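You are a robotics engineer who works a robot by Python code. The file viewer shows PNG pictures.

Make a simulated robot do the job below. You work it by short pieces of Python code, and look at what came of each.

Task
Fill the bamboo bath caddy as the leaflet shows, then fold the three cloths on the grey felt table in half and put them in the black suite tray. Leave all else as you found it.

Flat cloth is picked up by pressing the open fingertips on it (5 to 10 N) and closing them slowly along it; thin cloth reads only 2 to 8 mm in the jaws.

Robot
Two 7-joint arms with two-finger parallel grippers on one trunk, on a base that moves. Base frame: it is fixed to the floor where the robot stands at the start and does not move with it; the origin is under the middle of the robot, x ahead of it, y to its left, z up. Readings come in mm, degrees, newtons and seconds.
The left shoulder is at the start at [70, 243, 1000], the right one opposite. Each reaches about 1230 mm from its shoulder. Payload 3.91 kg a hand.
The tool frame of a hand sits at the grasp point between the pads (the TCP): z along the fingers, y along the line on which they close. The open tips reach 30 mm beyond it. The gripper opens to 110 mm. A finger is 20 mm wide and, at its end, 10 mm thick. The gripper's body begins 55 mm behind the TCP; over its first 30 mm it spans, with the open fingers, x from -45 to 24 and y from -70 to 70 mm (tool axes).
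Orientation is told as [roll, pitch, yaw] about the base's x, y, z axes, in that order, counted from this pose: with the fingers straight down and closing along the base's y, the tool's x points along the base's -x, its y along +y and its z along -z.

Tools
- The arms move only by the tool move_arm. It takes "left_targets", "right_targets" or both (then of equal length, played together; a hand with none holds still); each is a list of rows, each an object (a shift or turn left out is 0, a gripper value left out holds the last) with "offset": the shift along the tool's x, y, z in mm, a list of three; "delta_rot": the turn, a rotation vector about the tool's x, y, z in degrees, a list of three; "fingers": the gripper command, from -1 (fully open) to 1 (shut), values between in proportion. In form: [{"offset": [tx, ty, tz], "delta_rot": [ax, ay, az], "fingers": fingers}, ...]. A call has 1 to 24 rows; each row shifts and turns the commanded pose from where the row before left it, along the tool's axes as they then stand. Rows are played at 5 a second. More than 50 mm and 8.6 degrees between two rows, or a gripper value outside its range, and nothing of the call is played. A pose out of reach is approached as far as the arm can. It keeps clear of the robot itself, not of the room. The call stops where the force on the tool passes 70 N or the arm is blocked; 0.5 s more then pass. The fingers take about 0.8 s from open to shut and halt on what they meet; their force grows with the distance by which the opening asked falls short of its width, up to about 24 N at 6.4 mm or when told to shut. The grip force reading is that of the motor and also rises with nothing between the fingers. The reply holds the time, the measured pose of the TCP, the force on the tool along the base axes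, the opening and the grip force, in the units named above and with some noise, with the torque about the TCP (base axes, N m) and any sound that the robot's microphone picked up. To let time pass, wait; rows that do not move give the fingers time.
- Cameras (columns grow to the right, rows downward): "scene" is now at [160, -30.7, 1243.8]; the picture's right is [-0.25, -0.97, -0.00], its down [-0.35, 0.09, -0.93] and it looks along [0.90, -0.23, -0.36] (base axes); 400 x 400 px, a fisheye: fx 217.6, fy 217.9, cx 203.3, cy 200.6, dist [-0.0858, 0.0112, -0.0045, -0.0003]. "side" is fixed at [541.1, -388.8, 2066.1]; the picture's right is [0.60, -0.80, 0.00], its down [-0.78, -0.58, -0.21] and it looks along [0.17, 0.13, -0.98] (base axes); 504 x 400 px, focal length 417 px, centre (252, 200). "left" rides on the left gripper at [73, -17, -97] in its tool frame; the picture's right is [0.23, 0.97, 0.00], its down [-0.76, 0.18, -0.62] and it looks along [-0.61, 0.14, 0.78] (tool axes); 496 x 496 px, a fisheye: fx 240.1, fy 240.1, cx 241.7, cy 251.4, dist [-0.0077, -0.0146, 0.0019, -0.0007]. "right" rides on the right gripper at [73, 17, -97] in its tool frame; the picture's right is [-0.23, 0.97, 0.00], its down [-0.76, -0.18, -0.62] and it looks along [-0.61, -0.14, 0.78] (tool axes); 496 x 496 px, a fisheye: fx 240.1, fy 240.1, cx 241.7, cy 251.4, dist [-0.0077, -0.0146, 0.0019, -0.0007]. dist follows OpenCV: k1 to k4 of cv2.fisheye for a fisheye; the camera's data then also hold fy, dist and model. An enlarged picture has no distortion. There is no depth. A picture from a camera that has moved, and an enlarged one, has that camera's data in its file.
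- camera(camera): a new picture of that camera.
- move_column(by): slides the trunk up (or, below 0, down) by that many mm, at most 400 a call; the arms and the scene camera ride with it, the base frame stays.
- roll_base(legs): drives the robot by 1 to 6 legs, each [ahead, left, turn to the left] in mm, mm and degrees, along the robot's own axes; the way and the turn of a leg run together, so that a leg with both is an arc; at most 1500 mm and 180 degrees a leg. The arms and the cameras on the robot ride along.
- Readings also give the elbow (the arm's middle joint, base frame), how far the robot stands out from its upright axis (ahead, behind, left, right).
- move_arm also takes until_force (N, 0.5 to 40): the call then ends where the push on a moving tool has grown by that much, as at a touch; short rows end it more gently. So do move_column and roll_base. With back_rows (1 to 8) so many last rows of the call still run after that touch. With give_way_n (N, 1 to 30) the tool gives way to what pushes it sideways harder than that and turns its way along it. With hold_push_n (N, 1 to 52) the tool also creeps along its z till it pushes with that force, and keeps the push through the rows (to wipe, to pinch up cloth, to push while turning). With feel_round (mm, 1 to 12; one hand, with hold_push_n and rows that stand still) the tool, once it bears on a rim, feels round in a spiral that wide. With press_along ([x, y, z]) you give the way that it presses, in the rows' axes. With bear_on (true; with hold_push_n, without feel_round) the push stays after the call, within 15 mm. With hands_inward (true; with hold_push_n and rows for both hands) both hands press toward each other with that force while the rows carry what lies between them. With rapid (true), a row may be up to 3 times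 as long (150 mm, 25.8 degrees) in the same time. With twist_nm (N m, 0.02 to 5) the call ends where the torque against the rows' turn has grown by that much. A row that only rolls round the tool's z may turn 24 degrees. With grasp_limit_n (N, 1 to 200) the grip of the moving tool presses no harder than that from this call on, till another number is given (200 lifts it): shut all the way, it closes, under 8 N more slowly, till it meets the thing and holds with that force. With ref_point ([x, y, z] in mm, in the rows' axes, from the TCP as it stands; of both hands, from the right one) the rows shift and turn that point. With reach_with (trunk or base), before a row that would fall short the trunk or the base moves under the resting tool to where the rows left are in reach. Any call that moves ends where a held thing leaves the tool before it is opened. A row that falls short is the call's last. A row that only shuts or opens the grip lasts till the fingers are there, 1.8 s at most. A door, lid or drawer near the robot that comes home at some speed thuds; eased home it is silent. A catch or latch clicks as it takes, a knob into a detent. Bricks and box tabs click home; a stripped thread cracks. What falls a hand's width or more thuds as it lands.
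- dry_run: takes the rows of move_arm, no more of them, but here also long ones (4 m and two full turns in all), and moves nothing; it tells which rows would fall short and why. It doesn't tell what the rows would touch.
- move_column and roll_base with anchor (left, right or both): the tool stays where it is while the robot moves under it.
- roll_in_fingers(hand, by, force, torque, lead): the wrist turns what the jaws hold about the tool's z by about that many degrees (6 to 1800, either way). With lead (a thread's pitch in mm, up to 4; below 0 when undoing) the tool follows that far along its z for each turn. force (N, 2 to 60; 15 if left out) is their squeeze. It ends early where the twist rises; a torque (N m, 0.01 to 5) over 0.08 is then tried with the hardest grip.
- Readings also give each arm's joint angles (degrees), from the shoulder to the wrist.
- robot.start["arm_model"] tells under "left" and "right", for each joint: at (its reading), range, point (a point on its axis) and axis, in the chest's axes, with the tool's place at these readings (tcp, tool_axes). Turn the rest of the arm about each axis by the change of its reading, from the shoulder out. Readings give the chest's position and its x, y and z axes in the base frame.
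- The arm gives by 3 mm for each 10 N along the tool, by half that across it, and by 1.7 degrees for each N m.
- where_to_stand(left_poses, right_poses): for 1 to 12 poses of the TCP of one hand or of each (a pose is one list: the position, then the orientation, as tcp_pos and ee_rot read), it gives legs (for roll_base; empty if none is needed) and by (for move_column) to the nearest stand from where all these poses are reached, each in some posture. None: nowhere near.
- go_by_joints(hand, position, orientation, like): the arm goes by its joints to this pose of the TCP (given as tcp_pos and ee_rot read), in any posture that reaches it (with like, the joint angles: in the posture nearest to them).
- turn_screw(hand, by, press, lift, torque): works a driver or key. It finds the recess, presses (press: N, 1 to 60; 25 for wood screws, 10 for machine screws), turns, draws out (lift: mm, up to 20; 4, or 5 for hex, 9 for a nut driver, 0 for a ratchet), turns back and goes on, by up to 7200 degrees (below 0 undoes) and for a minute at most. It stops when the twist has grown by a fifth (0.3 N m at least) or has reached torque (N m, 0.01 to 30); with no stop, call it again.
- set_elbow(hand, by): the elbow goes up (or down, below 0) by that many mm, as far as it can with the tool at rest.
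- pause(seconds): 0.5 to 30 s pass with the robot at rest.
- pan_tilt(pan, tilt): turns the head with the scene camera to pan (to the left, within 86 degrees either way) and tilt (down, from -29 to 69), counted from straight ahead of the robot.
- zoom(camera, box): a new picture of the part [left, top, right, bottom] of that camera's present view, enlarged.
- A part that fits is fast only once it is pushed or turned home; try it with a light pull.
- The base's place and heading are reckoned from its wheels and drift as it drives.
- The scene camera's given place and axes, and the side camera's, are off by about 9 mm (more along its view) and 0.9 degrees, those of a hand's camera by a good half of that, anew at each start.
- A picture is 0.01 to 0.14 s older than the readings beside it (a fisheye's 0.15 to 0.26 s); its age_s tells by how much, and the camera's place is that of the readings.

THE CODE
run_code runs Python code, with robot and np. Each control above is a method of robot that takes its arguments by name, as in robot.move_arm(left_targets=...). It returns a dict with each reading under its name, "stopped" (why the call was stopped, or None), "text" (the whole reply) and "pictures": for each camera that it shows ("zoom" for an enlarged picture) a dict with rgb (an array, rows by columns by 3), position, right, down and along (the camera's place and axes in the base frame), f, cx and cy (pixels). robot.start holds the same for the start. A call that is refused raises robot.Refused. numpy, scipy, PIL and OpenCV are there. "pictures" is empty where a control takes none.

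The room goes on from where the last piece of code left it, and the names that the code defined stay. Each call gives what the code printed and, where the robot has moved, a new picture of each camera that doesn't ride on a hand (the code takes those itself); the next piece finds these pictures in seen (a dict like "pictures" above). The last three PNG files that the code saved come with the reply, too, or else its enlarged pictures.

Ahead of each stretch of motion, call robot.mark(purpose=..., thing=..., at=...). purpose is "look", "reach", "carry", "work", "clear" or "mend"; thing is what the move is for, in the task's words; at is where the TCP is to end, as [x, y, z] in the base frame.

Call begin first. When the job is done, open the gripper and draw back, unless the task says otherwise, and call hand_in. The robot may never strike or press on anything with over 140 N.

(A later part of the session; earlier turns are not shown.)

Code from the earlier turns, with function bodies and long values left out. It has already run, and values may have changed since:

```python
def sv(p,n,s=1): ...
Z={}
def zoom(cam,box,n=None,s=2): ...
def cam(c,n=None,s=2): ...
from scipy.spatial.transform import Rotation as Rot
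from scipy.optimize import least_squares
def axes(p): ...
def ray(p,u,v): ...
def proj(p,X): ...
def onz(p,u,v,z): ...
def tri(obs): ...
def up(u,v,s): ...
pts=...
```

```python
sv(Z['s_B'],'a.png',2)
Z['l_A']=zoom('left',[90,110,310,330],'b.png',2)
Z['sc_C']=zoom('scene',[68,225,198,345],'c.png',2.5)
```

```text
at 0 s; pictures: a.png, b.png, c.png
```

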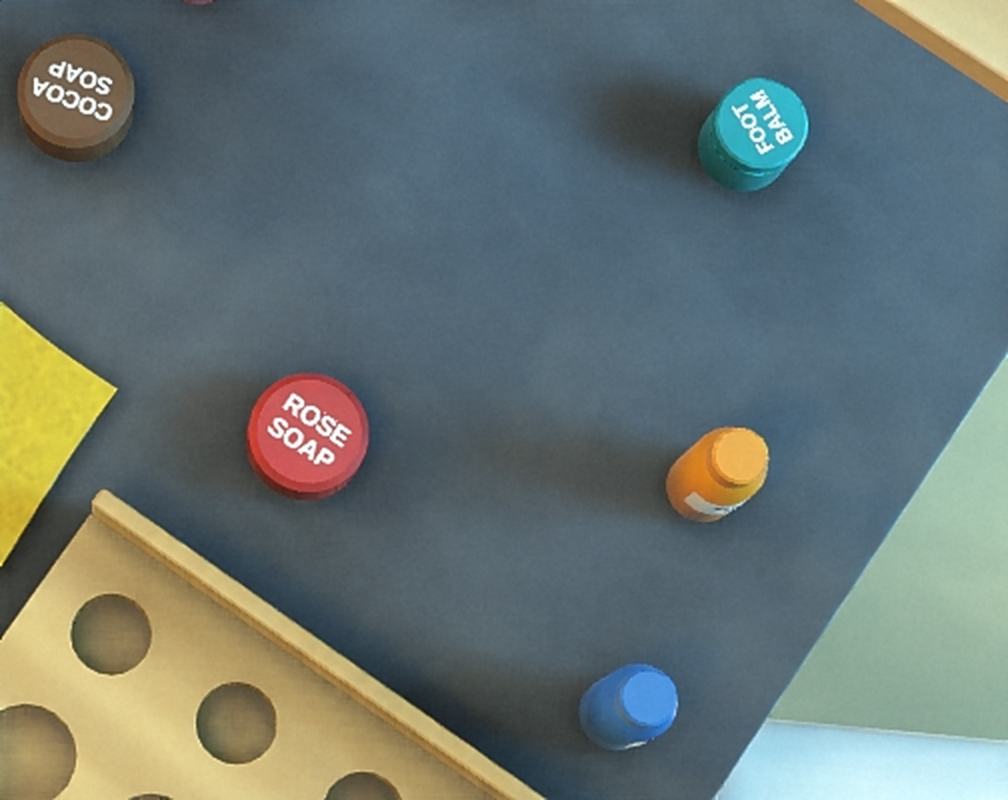

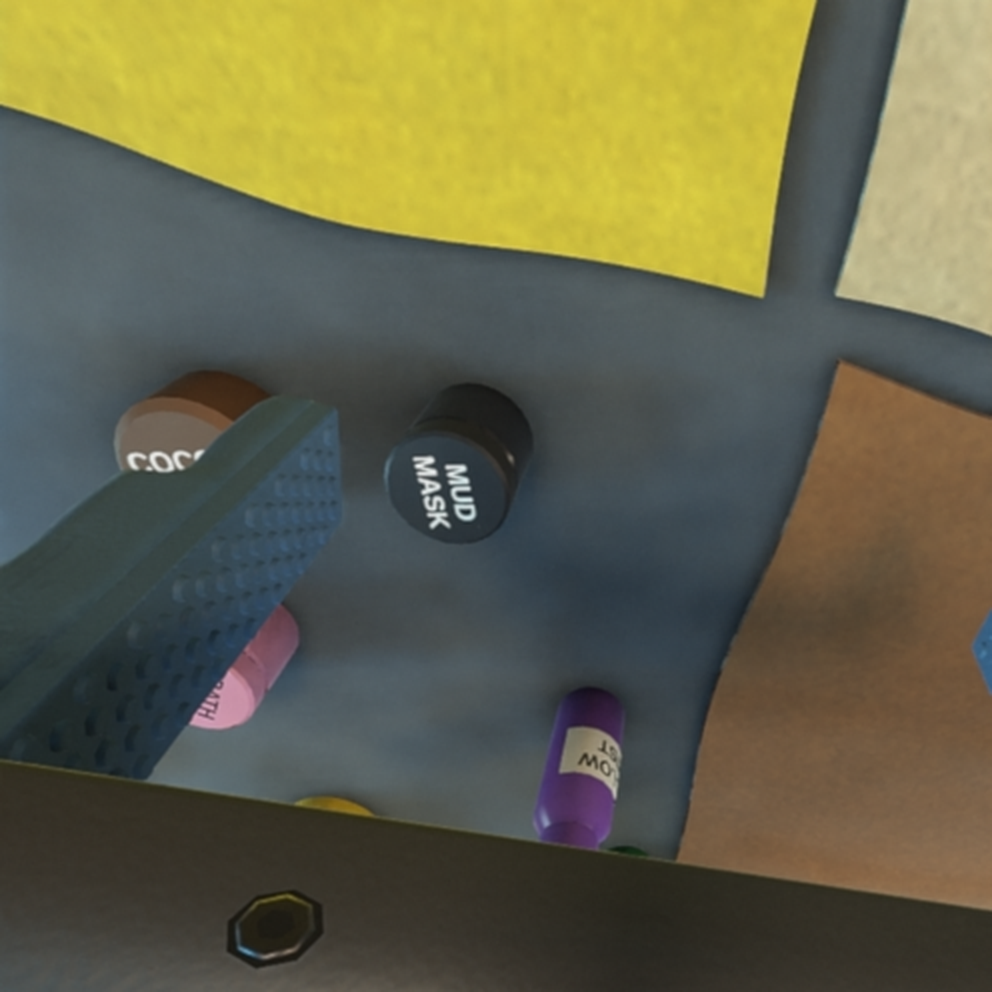

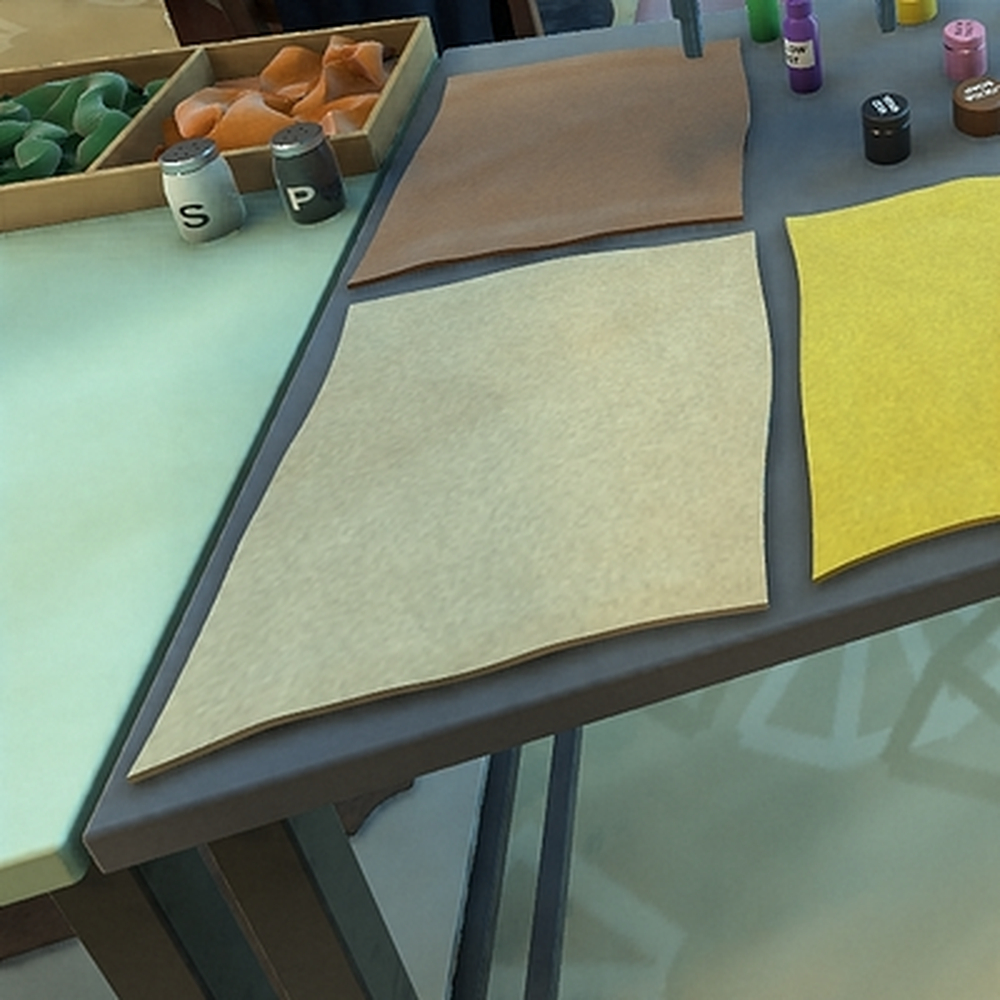

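```python
from scipy.ndimage import map_coordinates, gaussian_filter
def fitcirc(p,c0,r0,z,w=3.0,arc=(0,360),n=72,it=3,fixr=False,sig=0.7,ret=False):
    im=p['rgb'].astype(float); im=np.stack([gaussian_filter(im[...,i],sig) for i in range(3)],-1)
    c=np.array(c0[:2],float); r=r0
    an=np.radians(np.linspace(arc[0],arc[1],n,endpoint=False))
    for k in range(it):
        ww=w if k==0 else w*0.6
        rs=np.linspace(r-ww,r+ww,41); P=[]
        for a in an:
            X=np.stack([c[0]+rs*np.cos(a),c[1]+rs*np.sin(a),np.full_like(rs,z)],-1); uv=proj(p,X)
            if uv.min()<1 or uv[:,0].max()>im.shape[1]-2 or uv[:,1].max()>im.shape[0]-2: continue
            v=np.stack([map_coordinates(im[...,i],[uv[:,1],uv[:,0]],order=3,prefilter=False) for i in range(3)],-1)
            g=np.linalg.norm(np.gradient(v,axis=0),axis=1); j=np.argmax(g)
            if 0<j<40: P.append(X[j,:2])
        P=np.array(P)
        f=lambda q:(np.linalg.norm(P-q[:2],axis=1)-(r0 if fixr else q[2]))
        s=least_squares(f,[c[0],c[1],r],loss='cauchy',f_scale=0.3); c=s.x[:2]; r=r0 if fixr else s.x[2]
    e=np.abs(f(s.x))
    return np.array([c[0],c[1],z]),r,float(np.median(e)),len(P)
HN=['B1','B2','B3','B4','J1','J2','J3','J4','S1','S2','S3']
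HR={'B':15,'J':19,'S':24}
s_px=[(430,181.5),(534,255.5),(640,330.5),(746.5,406),(358.5,283),(463,358.5),(569,434.5),(676.5,511),(297,416.5),(433.5,516),(572,617)]
sc_px=[(139,309),(248,287),(352,265),(452,244),(202,391),(317,364),(428,338),(532,314),(312,493),(471,452),(619,413)]
r_px={'S3':(802,380),'S2':(878,370),'S1':(934,362),'J3':(840,447),'J2':(889,436),'J1':(929,426),'B2':(876,489),'B1':(917,477)}
OBS=[] # (camname, picture, point name, u, v, sigma px)
def add(cn,p,name,u,v,s=1,sg=0.7):
    if s!=1: u,v=up(u,v,s)
    OBS.append((cn,p,name,u,v,sg))
for n,a,b in zip(HN,s_px,sc_px):
    for cn,p,px,s in [('side',Z['s_cad'],a,2),('scene',Z['sc_cad'],b,2.5)]+([('right',Z['r0'],r_px[n],2)] if n in r_px else []):
        c,r,e,m=fitcirc(p,onz(p,*up(*px,s),815),HR[n[0]],815)
        uv=proj(p,c); print(n,cn,c,round(r,2),round(e,2),m,uv-np.array(up(*px,s)))
        add(cn,p,n,*uv,sg=0.4)
```

```text
B1 side [ 632.4 -308.8  815. ] 15.11 0.09 72 [-0.2 -0.1]
B1 scene [ 656.  -303.4  815. ] 15.18 0.09 72 [0.1 0.3]
B1 right [ 623.1 -328.   815. ] 13.76 0.17 72 [-0.5  0.6]
B2 side [ 633.8 -366.   815. ] 15.1 0.09 72 [-0.  0.]
B2 scene [ 658.6 -360.6  815. ] 15.19 0.09 72 [ 0.1 -0.1]
B2 right [ 624.5 -383.5  815. ] 13.97 0.09 72 [0.  0.5]
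B3 side [ 635.2 -423.1  815. ] 15.07 0.08 72 [-0.2 -0. ]
B3 scene [ 661.2 -417.9  815. ] 15.17 0.09 72 [ 0.  -0.2]
B4 side [ 636.5 -480.3  815. ] 15.06 0.09 72 [-0.1  0.1]
B4 scene [ 663.8 -475.3  815. ] 15.25 0.09 72 [-0.1 -0.2]
J1 side [ 577.2 -310.1  815. ] 19.04 0.09 72 [-0.3 -0.1]
J1 scene [ 600.3 -305.5  815. ] 19.15 0.09 72 [-0.3 -0.5]
J1 right [ 569.5 -329.6  815. ] 17.79 0.17 72 [0.3 0.7]
J2 side [ 578.6 -367.3  815. ] 19.0 0.09 72 [-0.1 -0.2]
J2 scene [ 602.9 -362.7  815. ] 19.16 0.09 72 [-0.  -0.4]
J2 right [ 571.1 -385.2  815. ] 17.98 0.1 72 [0.1 0.5]
J3 side [ 580.  -424.5  815. ] 18.97 0.09 72 [-0.1 -0.2]
J3 scene [ 605.5 -419.9  815. ] 19.19 0.09 72 [-0.3 -0.2]
J3 right [ 572.5 -440.5  815. ] 18.05 0.09 72 [0.2 0.6]
J4 side [ 581.4 -481.6  815. ] 18.97 0.09 72 [-0.2  0. ]
J4 scene [ 608.2 -477.3  815. ] 19.17 0.09 72 [ 0.1 -0.4]
S1 side [ 514.4 -323.6  815. ] 23.94 0.08 72 [-0.3  0. ]
S1 scene [ 537.3 -319.8  815. ] 24.05 0.09 72 [-0.1 -0.5]
S1 right [ 508.7 -342.8  815. ] 22.79 0.16 72 [0.4 0.3]
S2 side [ 516.3 -397.5  815. ] 23.93 0.09 72 [-0.2 -0.1]
S2 scene [ 540.6 -393.7  815. ] 24.08 0.09 72 [-0.4 -0.5]
S2 right [ 510.8 -414.4  815. ] 22.88 0.11 72 [0.  0.1]
S3 side [ 518.1 -471.4  815. ] 23.89 0.09 72 [ 0.  -0.2]
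S3 scene [ 544.  -467.6  815. ] 24.12 0.09 72 [-0.5 -0.3]
S3 right [ 512.9 -486.2  815. ] 22.91 0.09 72 [0.5 0.9]
at 0 s; pictures: none, as the robot has not moved
```

```python
Z['l_F']=zoom('left',[110,130,370,360],'a.png',2)
Z['r_F']=zoom('right',[110,130,370,360],'b.png',2)
Z['sc_F']=zoom('scene',[118,178,190,240],'c.png',2.5)
```

```text
at 0 s; pictures: a.png, b.png, c.png
```

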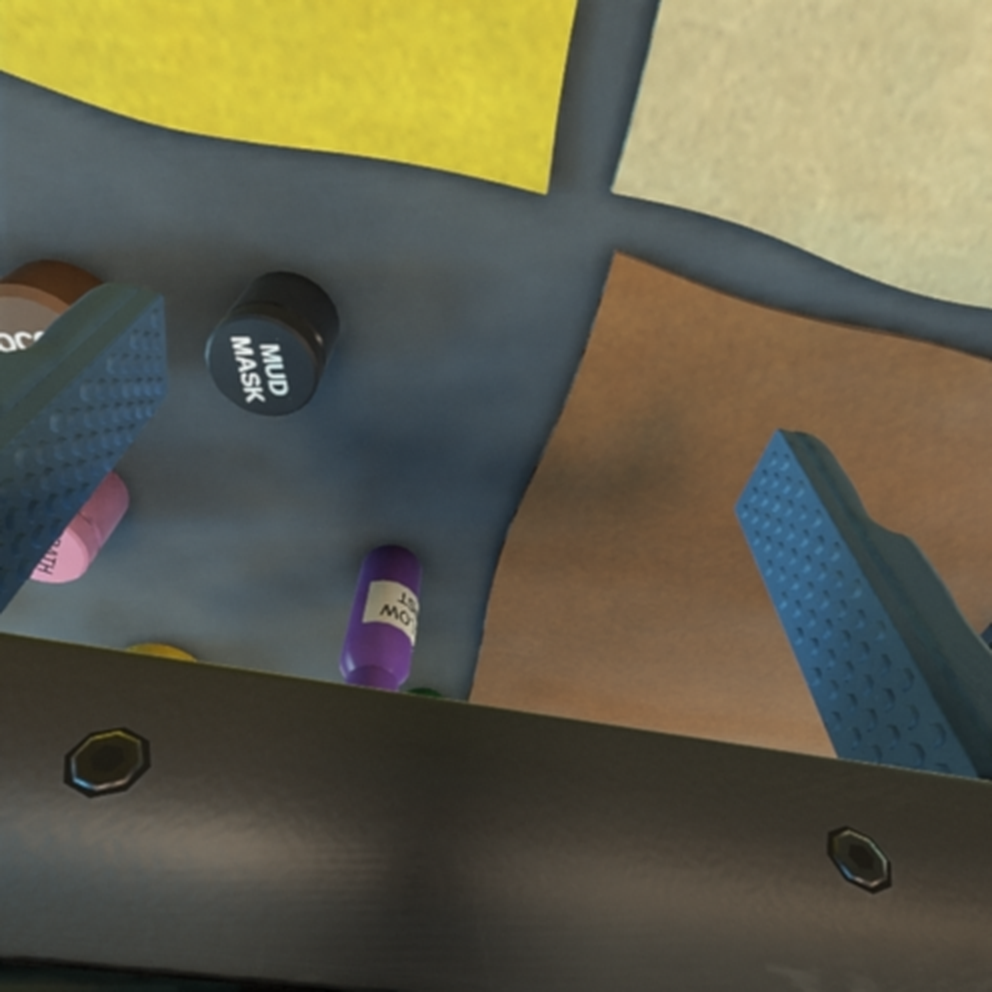

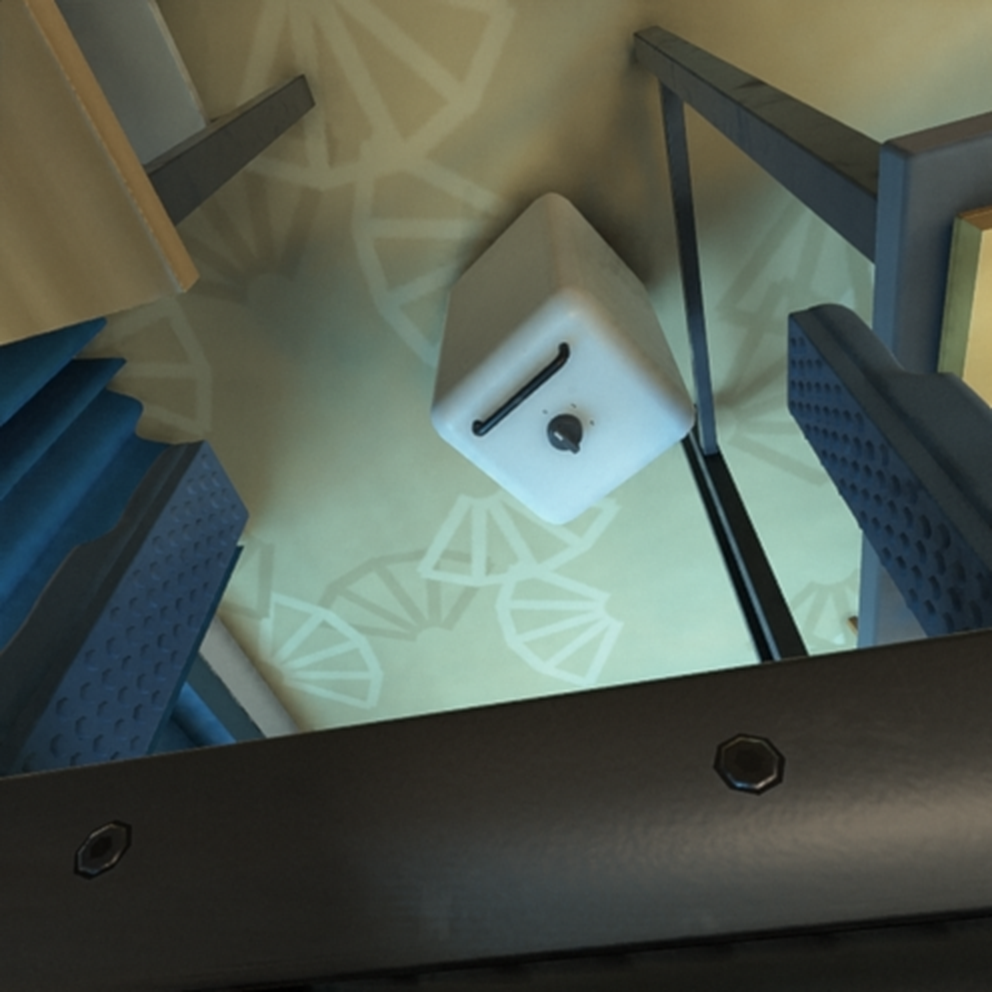

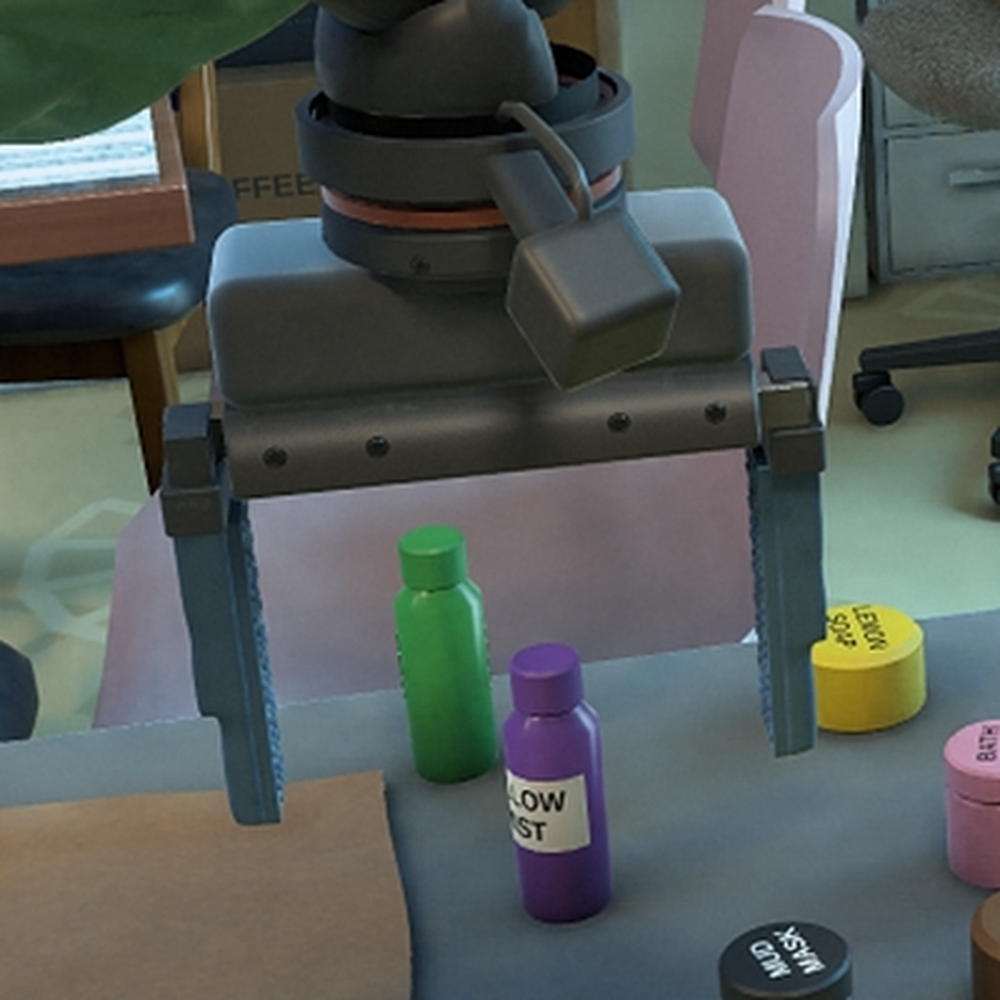

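```python
R0=np.diag([-1.,1,-1])
def Rof(e): return Rot.from_euler('xyz',e,degrees=True).as_matrix()@R0
def Eof(R): return Rot.from_matrix(R@R0).as_euler('xyz',degrees=True)
st=robot.start
np.set_printoptions(precision=3,suppress=True,linewidth=160)
MNT={}
for h in ['left','right']:
    R=Rof(st[h+'_ee_rot']); p=st['pictures'][h]
    MNT[h]=(R.T@(p['position']-np.array(st[h+'_tcp_pos'])),axes(p)@R); print(h,*MNT[h])
print(st['left_tcp_pos'],st['left_ee_rot'])
def A(cn,p,s,d,sg=0.6):
    for k,(u,v) in d.items(): add(cn,p,k,u,v,s,sg)
A('scene',Z['sc_A'],2.5,dict(yelFL=(247,927),beiFR=(159,963),brnNR=(123,919),brnFR=(116,410),purple=(284,295),green=(166,170),mud=(535,607),cocoa=(812,560),pink=(762,387),lemon=(618,267)),0.8)
A('scene',Z['sc_B'],2.5,dict(white=(110,298),teal=(372,293),orange=(652,305),blue=(842,406),rose=(412,579),yelFR=(251,713)),0.8)
A('side',Z['s_A'],2,dict(purple=(183,293),lemon=(554,307),mud=(126,629),cocoa=(316,714),pink=(441,557),white=(797,528),brnFR=(221,131)),0.7)
A('side',Z['s_B'],2,dict(teal=(762,123),orange=(741,455),blue=(650,698),rose=(309,429),yelFR=(118,389)),0.7)
A('left',Z['l_A'],2,dict(yelFL=(765,297),beiFR=(835,295),brnNR=(840,359),mud=(447,487)),0.8)
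A('scene',Z['sc_C'],2.5,dict(beiNL=(128,776),beiNR=(768,603),beiFL=(349,305),brnNL=(348,284),brnFL=(447,77),yelNL=(813,579)),0.7)
A('scene',Z['sc_cad'],2.5,dict(yelNR=(212,677),cadNL=(264,594),cadNR=(776,452)),0.7)
A('side',Z['s_cad'],2,dict(cadNL=(166,427),cadNR=(609,750),yelNR=(104,416)),0.7)
A('side',Z['s0'],2.5,dict(beiNL=(185,476),beiNR=(333,588),yelNL=(347,595),yelFL=(473,437),brnFL=(441,173)),0.7)
A('left',Z['l0'],2,dict(yelFR=(127,258),beiFL=(851,412),brnNL=(843,435),rose=(38,310)),0.8)
A('right',Z['r_F'],2,dict(cadNR=(981,229)),1.0)
# tool-frame marks: (cam, picture, hand, toolpose, mark, u, v, sigma)
TOBS=[]
def toolpose_from(p,h):
    R=axes(p).T@MNT[h][1]; return p['position']-R@MNT[h][0],R
def AT(cn,p,h,pose,s,d,sg=0.7):
    for k,(u,v) in d.items(): TOBS.append((cn,p,h,pose,k,*up(u,v,s),sg))
PL=toolpose_from(Z['l0'],'left'); PR=toolpose_from(Z['r0'],'right')
AT('left',Z['l_F'],'left',PL,2,{'t+-':(162,296),'t--':(166,393),'t++':(780,430),'t-+':(736,509),'bi-':(107,762),'bi+':(859,859)},1.0)
AT('right',Z['r_F'],'right',PR,2,{'t+-':(205,441),'t--':(249,515),'t++':(789,314),'t-+':(789,410),'bi-':(103,849),'bi+':(749,764)},1.0)
AT('left',Z['l0'],'left',PL,2,{'bo-':(99,593),'bo+':(797,691)},0.6)
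AT('right',Z['r0'],'right',PR,2,{'bo-':(163,684),'bo+':(792,608)},0.6)
AT('scene',Z['sc_F'],'left',PL,2.5,{'bo+':(274,457),'bi+':(377,446),'bi-':(619,422),'bo-':(715,412),'t++':(280,823),'t+-':(775,756)},1.0)
CAMS=['scene','side','left','right']
def corr(p,e):
    q=dict(p); A_=axes(p); q['position']=p['position']+e[:3]@A_
    A2=Rot.from_rotvec(np.radians(e[3:])).as_matrix().T@A_
    q['right'],q['down'],q['along']=A2; return q
GROUPS={'hole':HN+['cadNL','cadNR'],'cloth':['yelFL','yelFR','yelNL','yelNR','beiFL','beiFR','beiNL','beiNR','brnFL','brnFR','brnNL','brnNR'],'bot':['purple','green','orange','blue'],'jar':['mud','pink','white','teal'],'soap':['cocoa','lemon','rose']}
GZ0={'hole':815,'cloth':803,'bot':880,'jar':842,'soap':826}
GSIG={'hole':0.1,'cloth':1.0,'bot':0.2,'jar':0.2,'soap':0.2}
def mark(k,m):
    if k[0]=='t': return np.array([m[0]*(1 if k[1]=='+' else -1),m[1]*(1 if k[2]=='+' else -1),m[2]])
    s=1 if k[2]=='+' else -1
    return np.array([m[3],s*(m[4] if k[1]=='i' else m[5]),m[6]])
M0=np.array([10,55,30,20,27,50,-60.]); MS=np.array([1,0.3,0.5,10,10,10,10])
ZPRI={}
def BA(verbose=True):
    global ERR,PT,GZ,MK
    names=sorted({o[2] for o in OBS}); gs=list(GROUPS)
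    g_of={n:g for g in gs for n in GROUPS[g]}
    X0=[]
    for n in names:
        oo=[o for o in OBS if o[2]==n]
        if 'PT' in globals() and n in PT: X0.append(PT[n])
        elif n in g_of: X0.append(onz(oo[0][1],oo[0][3],oo[0][4],GZ0[g_of[n]]))
        else: X0.append(tri([(o[1],o[3],o[4]) for o in oo])[0])
    pics={}
    for o in OBS: pics.setdefault(id(o[1]),[]).append(o)
    hp=[k for k,v in pics.items() if v[0][0] in('left','right')]
    # per-picture pose noise for hand cameras, shared by pictures from the same place
    keyof={k:(pics[k][0][0],)+tuple(np.round(pics[k][0][1]['position']/3)) for k in hp}; keys=sorted(set(keyof.values()))
    x0=np.concatenate([np.zeros(24),M0,[GZ0[g] for g in gs],np.zeros(6*len(keys)),np.ravel(X0)])
    n1=31+len(gs); n2=n1+6*len(keys); idx={n:i for i,n in enumerate(names)}
    def f(x,det=False):
        E=x[:24].reshape(4,6); m=x[24:31]; gz=x[31:n1]; N=x[n1:n2].reshape(-1,6); X=x[n2:].reshape(-1,3); r=[]; D=[]
        for k,oo in pics.items():
            e=E[CAMS.index(oo[0][0])].copy()
            if k in keyof: e=e+N[keys.index(keyof[k])]
            q=corr(oo[0][1],e); uv=proj(q,X[[idx[o[2]] for o in oo]])
            d=(uv-np.array([[o[3],o[4]] for o in oo])); r.append((d/np.array([[o[5]] for o in oo])).ravel())
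            if det: D+=[(o[0],o[2],dd) for o,dd in zip(oo,d)]
        for cn,p,h,pose,k,u,v,sg in TOBS:
            d=proj(corr(p,E[CAMS.index(cn)]),pose[0]+pose[1]@mark(k,m))-[u,v]; r.append(d/sg)
            if det: D.append((cn,k,d))
        r.append((E/np.array([[6,6,9,.6,.6,.6]]*2+[[3,3,4,.35,.35,.35]]*2)).ravel()); r.append((m-M0)/MS)
        r.append((N/np.array([.4,.4,.4,.06,.06,.06])).ravel())
        r.append(np.array([(X[idx[n],2]-gz[gs.index(g_of[n])])/GSIG[g_of[n]] for n in names if n in g_of]))
        r.append(np.array([(gz[gs.index(g)]-v[0])/v[1] for g,v in ZPRI.items()]))
        return D if det else np.concatenate(r)
    s=least_squares(f,x0,loss='soft_l1',f_scale=2,x_scale='jac',max_nfev=40); x=s.x
    ERR=dict(zip(CAMS,x[:24].reshape(4,6))); MK=x[24:31]; GZ=dict(zip(gs,x[31:n1])); PT=dict(zip(names,x[n2:].reshape(-1,3)))
    C=np.linalg.pinv(s.jac.T@s.jac); sd=np.sqrt(np.diag(C))
    print('cost',s.cost,len(s.fun),'GZ',{k:round(v,1) for k,v in GZ.items()})
    if verbose:
        for i,c in enumerate(CAMS): print(c,ERR[c],sd[6*i:6*i+6])
        print('marks',MK)
        for n in names: print(n,PT[n].round(1),sd[n2+3*idx[n]:n2+3*idx[n]+3].round(1))
    print([(a,b,d.round(1).tolist()) for a,b,d in f(x,True) if np.linalg.norm(d)>1.6])
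import time; t=time.time(); BA(); print(time.time()-t)
```

```text
left [ 73.169 -15.963 -96.629] [[ 0.228  0.974 -0.   ]
 [-0.762  0.178 -0.623]
 [-0.606  0.142  0.783]]
right [ 72.53   17.118 -97.444] [[-0.227  0.974 -0.001]
 [-0.762 -0.178 -0.623]
 [-0.607 -0.14   0.782]]
[724.8, -32.2, 948.0] [0.2, 0.1, 0.0]
cost 30.192610074374247 291 GZ {'hole': np.float64(800.8), 'cloth': np.float64(784.0), 'bot': np.float64(861.7), 'jar': np.float64(819.2), 'soap': np.float64(807.9)}
scene [  0.427  10.352 -15.032  -0.454   0.903   0.327] [1.545 1.391 1.385 0.112 0.13  0.067]
side [ 1.366 -4.258 -3.743 -0.103  0.124 -0.123] [4.654 4.488 2.189 0.198 0.208 0.116]
left [ 3.622  1.682  9.753  0.282  0.131 -0.263] [0.236 0.535 0.786 0.189 0.115 0.098]
right [ 1.84  -1.758  3.449 -0.127  0.029  0.173] [0.253 0.531 0.801 0.173 0.107 0.086]
marks [  9.611  55.95   29.872  23.682  25.189  45.972 -64.032]
B1 [ 637.3 -310.6  800.8] [1.  0.6 1.1]
B2 [ 638.8 -368.6  800.8] [1.  0.6 1.1]
B3 [ 640.3 -426.6  800.8] [1.  0.7 1.1]
B4 [ 641.8 -484.6  800.8] [1.  0.8 1.1]
J1 [ 581.2 -312.   800.8] [1.  0.6 1.1]
J2 [ 582.8 -370.1  800.8] [1.  0.6 1.1]
J3 [ 584.3 -428.1  800.8] [1.  0.7 1.1]
J4 [ 585.8 -486.1  800.8] [1.  0.8 1.1]
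S1 [ 517.5 -325.8  800.8] [0.9 0.6 1.1]
S2 [ 519.5 -400.8  800.8] [1.  0.7 1.1]
S3 [ 521.5 -475.8  800.8] [1.  0.7 1.1]
beiFL [707.5 246.2 784. ] [1.5 1.3 1.3]
beiFR [710.3   5.5 783.7] [1.  0.5 1.1]
beiNL [456.4 245.6 784.1] [1.6 1.2 1.4]
beiNR [457.4   5.6 783.8] [1.4 0.9 1.4]
blue [ 730.7 -483.7  861.7] [1.1 0.9 1.2]
brnFL [978.  253.6 784. ] [2.7 1.8 1.4]
brnFR [978.8  12.5 784. ] [1.5 0.9 1.3]
brnNL [727.1 252.3 783.9] [1.6 1.4 1.3]
brnNR [727.5  13.1 784.2] [1.  0.5 1.2]
cadNL [ 479.1 -281.7  800.8] [1.  0.7 1.1]
cadNR [ 485.7 -521.9  800.8] [1.  0.8 1.1]
cocoa [ 798.5 -172.7  807.9] [1.1 0.6 1.2]
green [986.1 -10.7 861.7] [2.5 0.9 1.2]
lemon [ 990.  -149.   807.9] [1.5 1.  1.2]
mud [779.2 -94.6 819.2] [1.1 0.5 1.2]
orange [ 823.  -459.9  861.7] [1.1 0.9 1.2]
pink [ 876.2 -175.8  819.3] [1.2 0.7 1.2]
purple [890.6 -40.7 861.7] [1.3 0.7 1.2]
rose [ 744.5 -325.   807.9] [1.  0.7 1.2]
teal [ 944.5 -395.3  819.2] [1.3 1.  1.2]
white [ 969.4 -280.6  819.3] [1.3 0.9 1.2]
yelFL [715.4 -14.7 785. ] [1.  0.5 1.2]
yelFR [ 716.6 -254.5  783.9] [1.  0.6 1.2]
yelNL [462.5 -14.5 784. ] [1.4 0.9 1.4]
yelNR [ 465.2 -254.7  784. ] [1.  0.8 1.2]
[('scene', 'lemon', [-2.5, -0.8])]
3.5396413803100586
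at 0 s; pictures: none, as the robot has not moved
```

```python
Z['sc_sh']=zoom('scene',[215,110,295,190],'a.png',2.5)
Z['s_sh']=zoom('side',[340,130,466,230],'b.png',2)
Z['sc_tr']=zoom('scene',[95,115,185,195],'c.png',2.5)
```

```text
at 0 s; pictures: a.png, b.png, c.png
```

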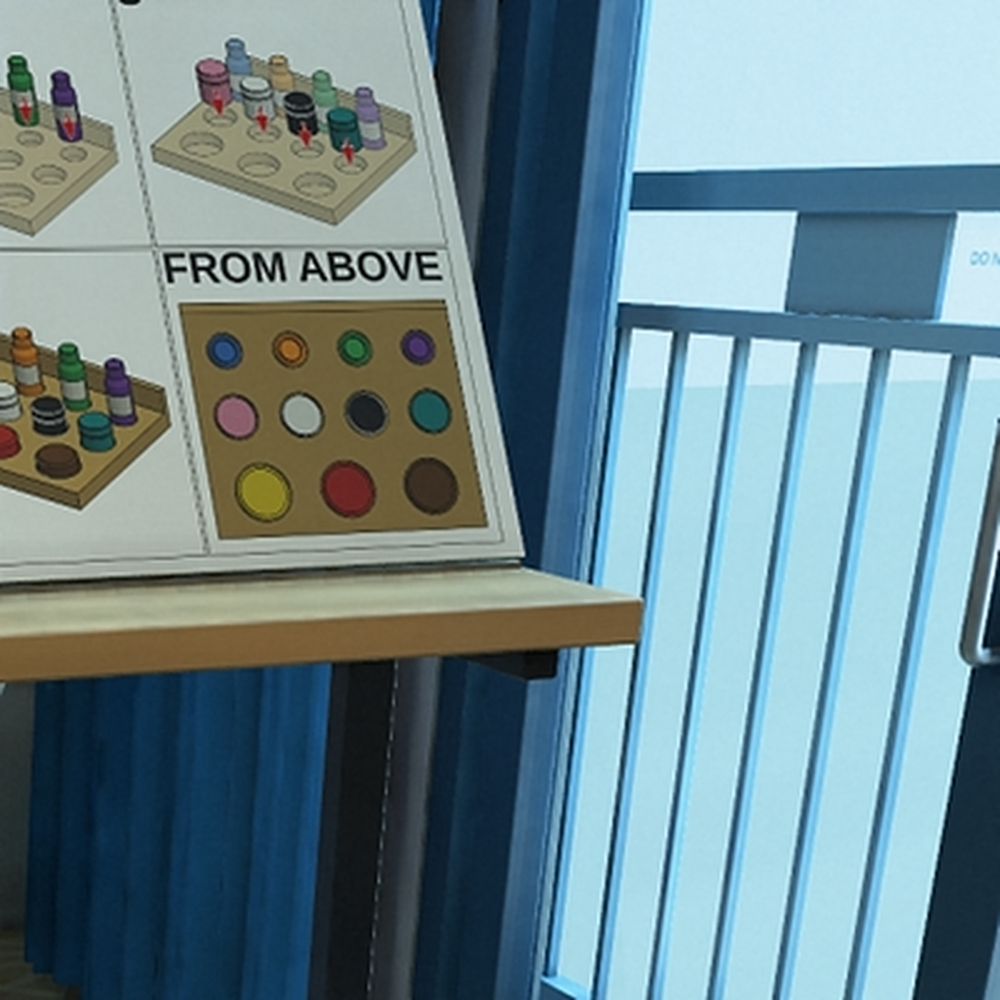

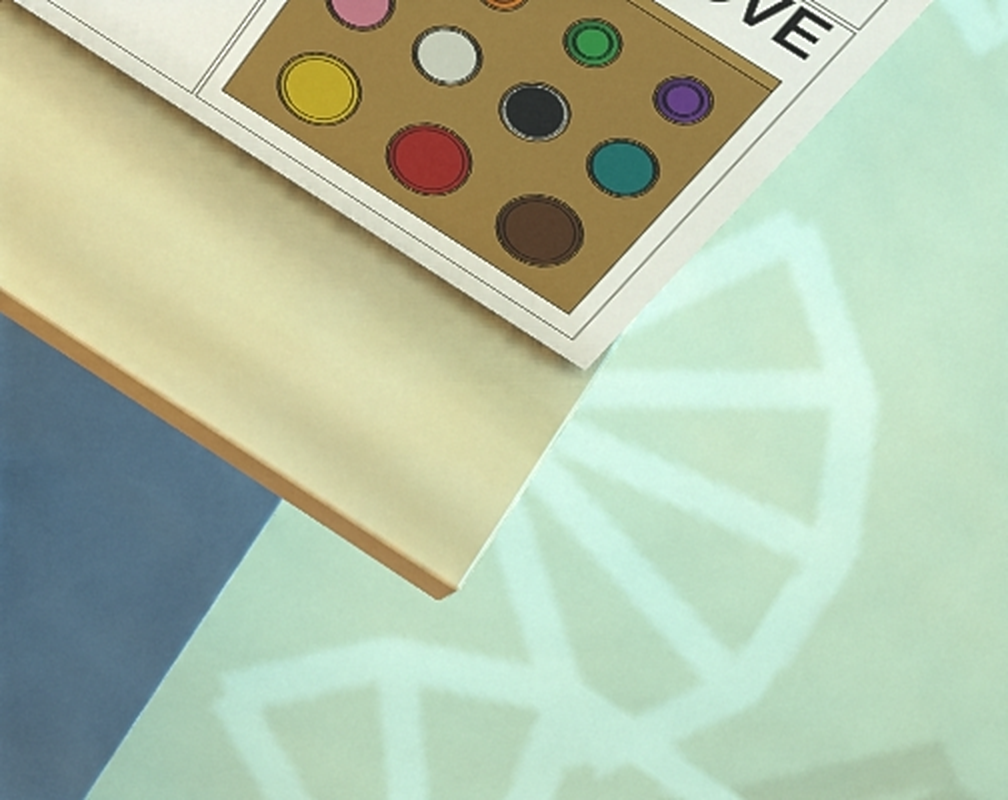

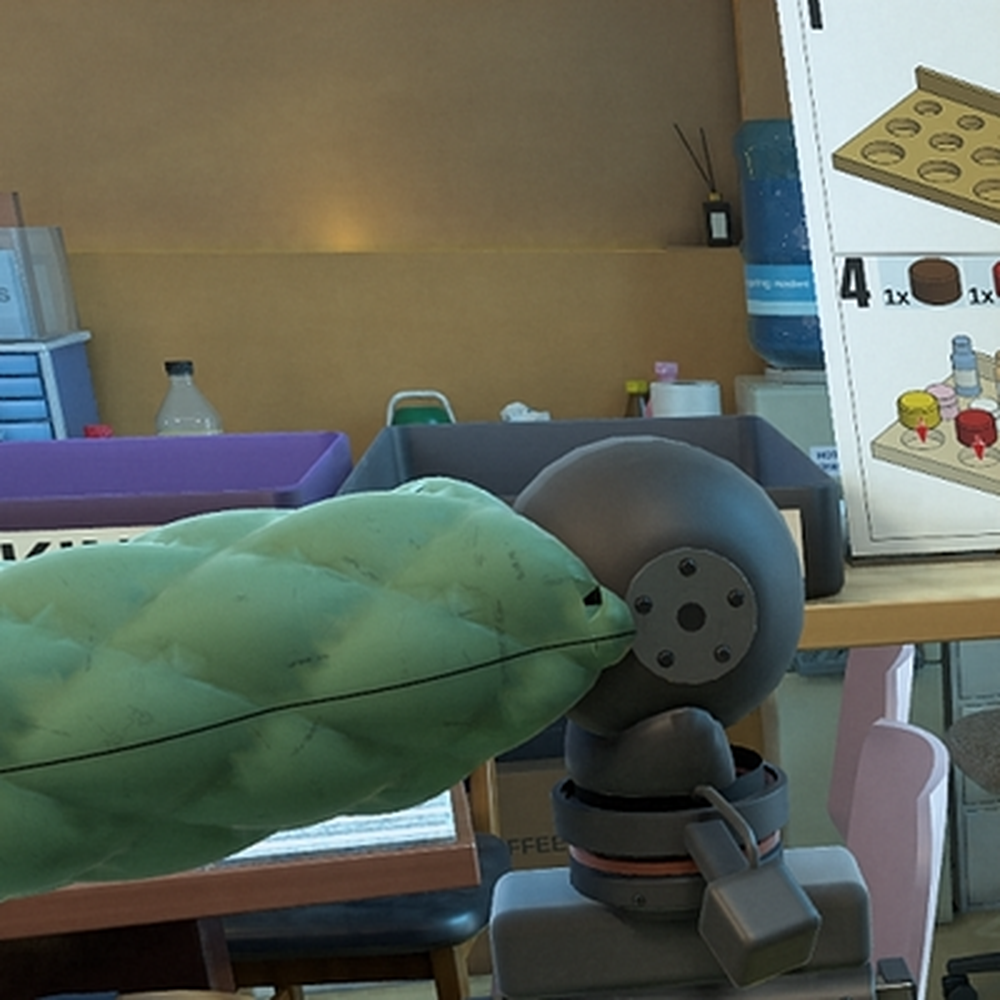

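```python
A('scene',Z['sc_sh'],2.5,dict(shT=(642,601),shB=(641,642),lfR=(524,555),lfY=(263,492),lfP=(418,346)),0.7)
A('side',Z['s_sh'],2,dict(shT=(458,589),shB=(440,600),lfR=(586,369),lfY=(319,89),lfP=(683,100)),0.7)
OBS[:]=[o for o in OBS if not(o[0]=='scene' and o[2]=='lemon')]
MS[1]=1.0
BA()
C=lambda cn,p:corr(p,ERR[cn])
q=C('side',Z['tray']); zs=PT['shT'][2]
print('shelf edge',[onz(q,*up(u,v,2),zs).round(0) for u,v in [(0,30),(500,365),(1008,690)]])
print('tray rim', [[onz(q,*up(u,v,2),zs+h).round(0) for u,v in [(428,262),(716,458),(640,0),(866,262)]] for h in (40,50,60)])
print('tray bottom',onz(q,*up(712,484,2),zs))
q=C('scene',Z['sc_tr'])
for u,v in [(838,485),(840,594),(752,417),(385,427)]:
    d=ray(q,*up(u,v,2.5)); print([(q['position']+d*(x-q['position'][0])/d[0]).round(0) for x in (900,1150,1200)])
q=C('side',Z['s_cad'])
for n in ['B1','J1','S1','B4']: print(n,fitcirc(q,PT[n],HR[n[0]],GZ['hole']))
for n,pk,r in [('rose','s_B',22),('teal','s_B',17.5),('white','s_A',17.5),('pink','s_A',17.5),('orange','s_B',10),('cocoa','s_A',22),('lemon','s_A',22)]:
    print(n,fitcirc(C('side',Z[pk]),PT[n],r,PT[n][2]-2))
```

```text
cost 21.17370801649444 309 GZ {'hole': np.float64(801.5), 'cloth': np.float64(784.7), 'bot': np.float64(862.4), 'jar': np.float64(819.9), 'soap': np.float64(808.7)}
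scene [  0.325   9.523 -15.771  -0.489   0.922   0.307] [1.529 1.435 1.396 0.117 0.128 0.067]
side [-1.621 -4.117 -5.11  -0.111  0.236 -0.167] [4.264 2.947 2.188 0.132 0.191 0.114]
left [ 3.703  1.841  8.965  0.315  0.12  -0.259] [0.236 0.536 0.79  0.189 0.114 0.097]
right [ 1.76  -1.62   2.641 -0.108  0.05   0.165] [0.253 0.53  0.805 0.173 0.107 0.086]
marks [  9.644  56.326  29.896  23.986  25.237  46.059 -64.668]
B1 [ 636.6 -310.6  801.5] [1.  0.6 1. ]
B2 [ 638.1 -368.6  801.5] [1.  0.6 1. ]
B3 [ 639.6 -426.6  801.5] [1.  0.7 1.1]
B4 [ 641.2 -484.7  801.5] [1.  0.8 1.1]
J1 [ 580.5 -312.1  801.5] [1.  0.6 1. ]
J2 [ 582.1 -370.1  801.5] [1.  0.6 1.1]
J3 [ 583.6 -428.1  801.5] [1.  0.7 1.1]
J4 [ 585.2 -486.2  801.5] [1.  0.8 1.1]
S1 [ 516.8 -325.8  801.5] [1.  0.6 1.1]
S2 [ 518.8 -400.8  801.5] [1.  0.7 1.1]
S3 [ 520.9 -475.9  801.5] [1.  0.7 1.1]
beiFL [706.9 246.1 784.6] [1.5 1.3 1.3]
beiFR [709.7   5.5 784.3] [1.  0.5 1.1]
beiNL [455.8 245.6 784.8] [1.6 1.2 1.4]
beiNR [456.8   5.6 784.4] [1.4 0.9 1.4]
blue [ 730.1 -483.7  862.4] [1.1 0.8 1.2]
brnFL [977.1 253.5 784.6] [2.6 1.7 1.4]
brnFR [978.2  12.6 784.6] [1.5 0.9 1.3]
brnNL [726.4 252.3 784.5] [1.6 1.4 1.3]
brnNR [726.8  13.1 784.7] [1.  0.5 1.1]
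cadNL [ 478.4 -281.8  801.5] [1.  0.7 1.1]
cadNR [ 485.  -522.   801.5] [1.  0.7 1.1]
cocoa [ 797.8 -172.7  808.8] [1.1 0.6 1.2]
green [985.  -10.8 862.4] [2.5 0.9 1.2]
lemon [ 989.9 -147.8  808.7] [1.4 1.  1.2]
lfP [1036.6 -507.4 1185.9] [1.5 1.2 1.5]
lfR [ 991.3 -540.1 1105.2] [1.4 1.1 1.5]
lfY [1004.1 -426.  1132.9] [1.4 1.1 1.4]
mud [778.5 -94.6 819.9] [1.1 0.5 1.2]
orange [ 822.5 -459.9  862.4] [1.1 0.9 1.2]
pink [ 875.6 -175.7  819.9] [1.2 0.7 1.2]
purple [889.8 -40.6 862.4] [1.3 0.7 1.2]
rose [ 743.8 -325.   808.7] [1.  0.7 1.2]
shB [ 913.4 -547.2 1082.5] [1.3 1.1 1.4]
shT [ 913.9 -546.8 1098. ] [1.3 1.1 1.4]
teal [ 944.1 -395.2  819.8] [1.3 1.  1.2]
white [ 969.  -280.5  819.9] [1.3 0.9 1.2]
yelFL [714.8 -14.8 785.6] [1.  0.5 1.1]
yelFR [ 716.  -254.5  784.6] [1.  0.6 1.2]
yelNL [461.9 -14.6 784.6] [1.4 0.9 1.4]
yelNR [ 464.6 -254.8  784.7] [1.  0.7 1.2]
[]
shelf edge [array([ 892.,  373., 1098.]), array([ 899.,   28., 1098.]), array([ 912., -293., 1098.])]
tray rim [[array([ 908.,   76., 1138.]), array([ 910., -108., 1138.]), array([1096.,   82., 1138.]), array([1044., -104., 1138.])], [array([ 904.,   71., 1148.]), array([ 906., -111., 1148.]), array([1090.,   77., 1148.]), array([1038., -107., 1148.])], [array([ 900.,   66., 1158.]), array([ 902., -114., 1158.]), array([1084.,   72., 1158.]), array([1033., -110., 1158.])]]
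tray bottom [ 912.188 -103.387 1098.015]
[array([ 900., -107., 1145.]), array([1150., -134., 1113.]), array([1200., -139., 1107.])]
[array([ 900., -105., 1103.]), array([1150., -132., 1058.]), array([1200., -137., 1049.])]
[array([ 900.,  -77., 1170.]), array([1150.,  -94., 1147.]), array([1200.,  -97., 1143.])]
[array([ 900.,   52., 1170.]), array([1150.,   78., 1147.]), array([1200.,   83., 1143.])]
B1 (array([ 636.622, -310.524,  801.539]), np.float64(15.343340496935811), 0.08984239768128166, 72)
J1 (array([ 580.575, -312.016,  801.539]), np.float64(19.32939594859634), 0.08405574886904965, 72)
S1 (array([ 516.82 , -325.763,  801.539]), np.float64(24.300366251683617), 0.08682013343069173, 72)
B4 (array([ 641.178, -484.671,  801.539]), np.float64(15.30774340418075), 0.08710908494289793, 72)
rose (array([ 743.246, -325.292,  806.748]), np.float64(23.056975233115047), 0.012698483141097228, 71)
teal (array([ 944.661, -395.513,  817.845]), np.float64(17.71496695912552), 0.17141573601783477, 71)
white (array([ 969.517, -279.986,  817.873]), np.float64(18.041726493991884), 0.08251040310660329, 70)
pink (array([ 876.31 , -175.207,  817.875]), np.float64(17.806186437459687), 0.21882508387975363, 69)
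orange (array([ 822.697, -459.741,  860.403]), np.float64(10.315192300675013), 0.16764236870517468, 66)
cocoa (array([ 796.692, -173.248,  806.752]), np.float64(21.939437228151217), 0.27516545998571296, 72)
lemon (array([ 989.897, -148.389,  806.75 ]), np.float64(22.996812915935372), 0.08005022724258737, 63)
at 0 s; pictures: none, as the robot has not moved
```

```python
zoom('side',[315,75,395,135],'a.png',2)
zoom('side',[345,20,425,95],'b.png',2)
zoom('scene',[195,120,235,160],'c.png',2.5);
```

```text
at 0 s; pictures: a.png, b.png, c.png
```

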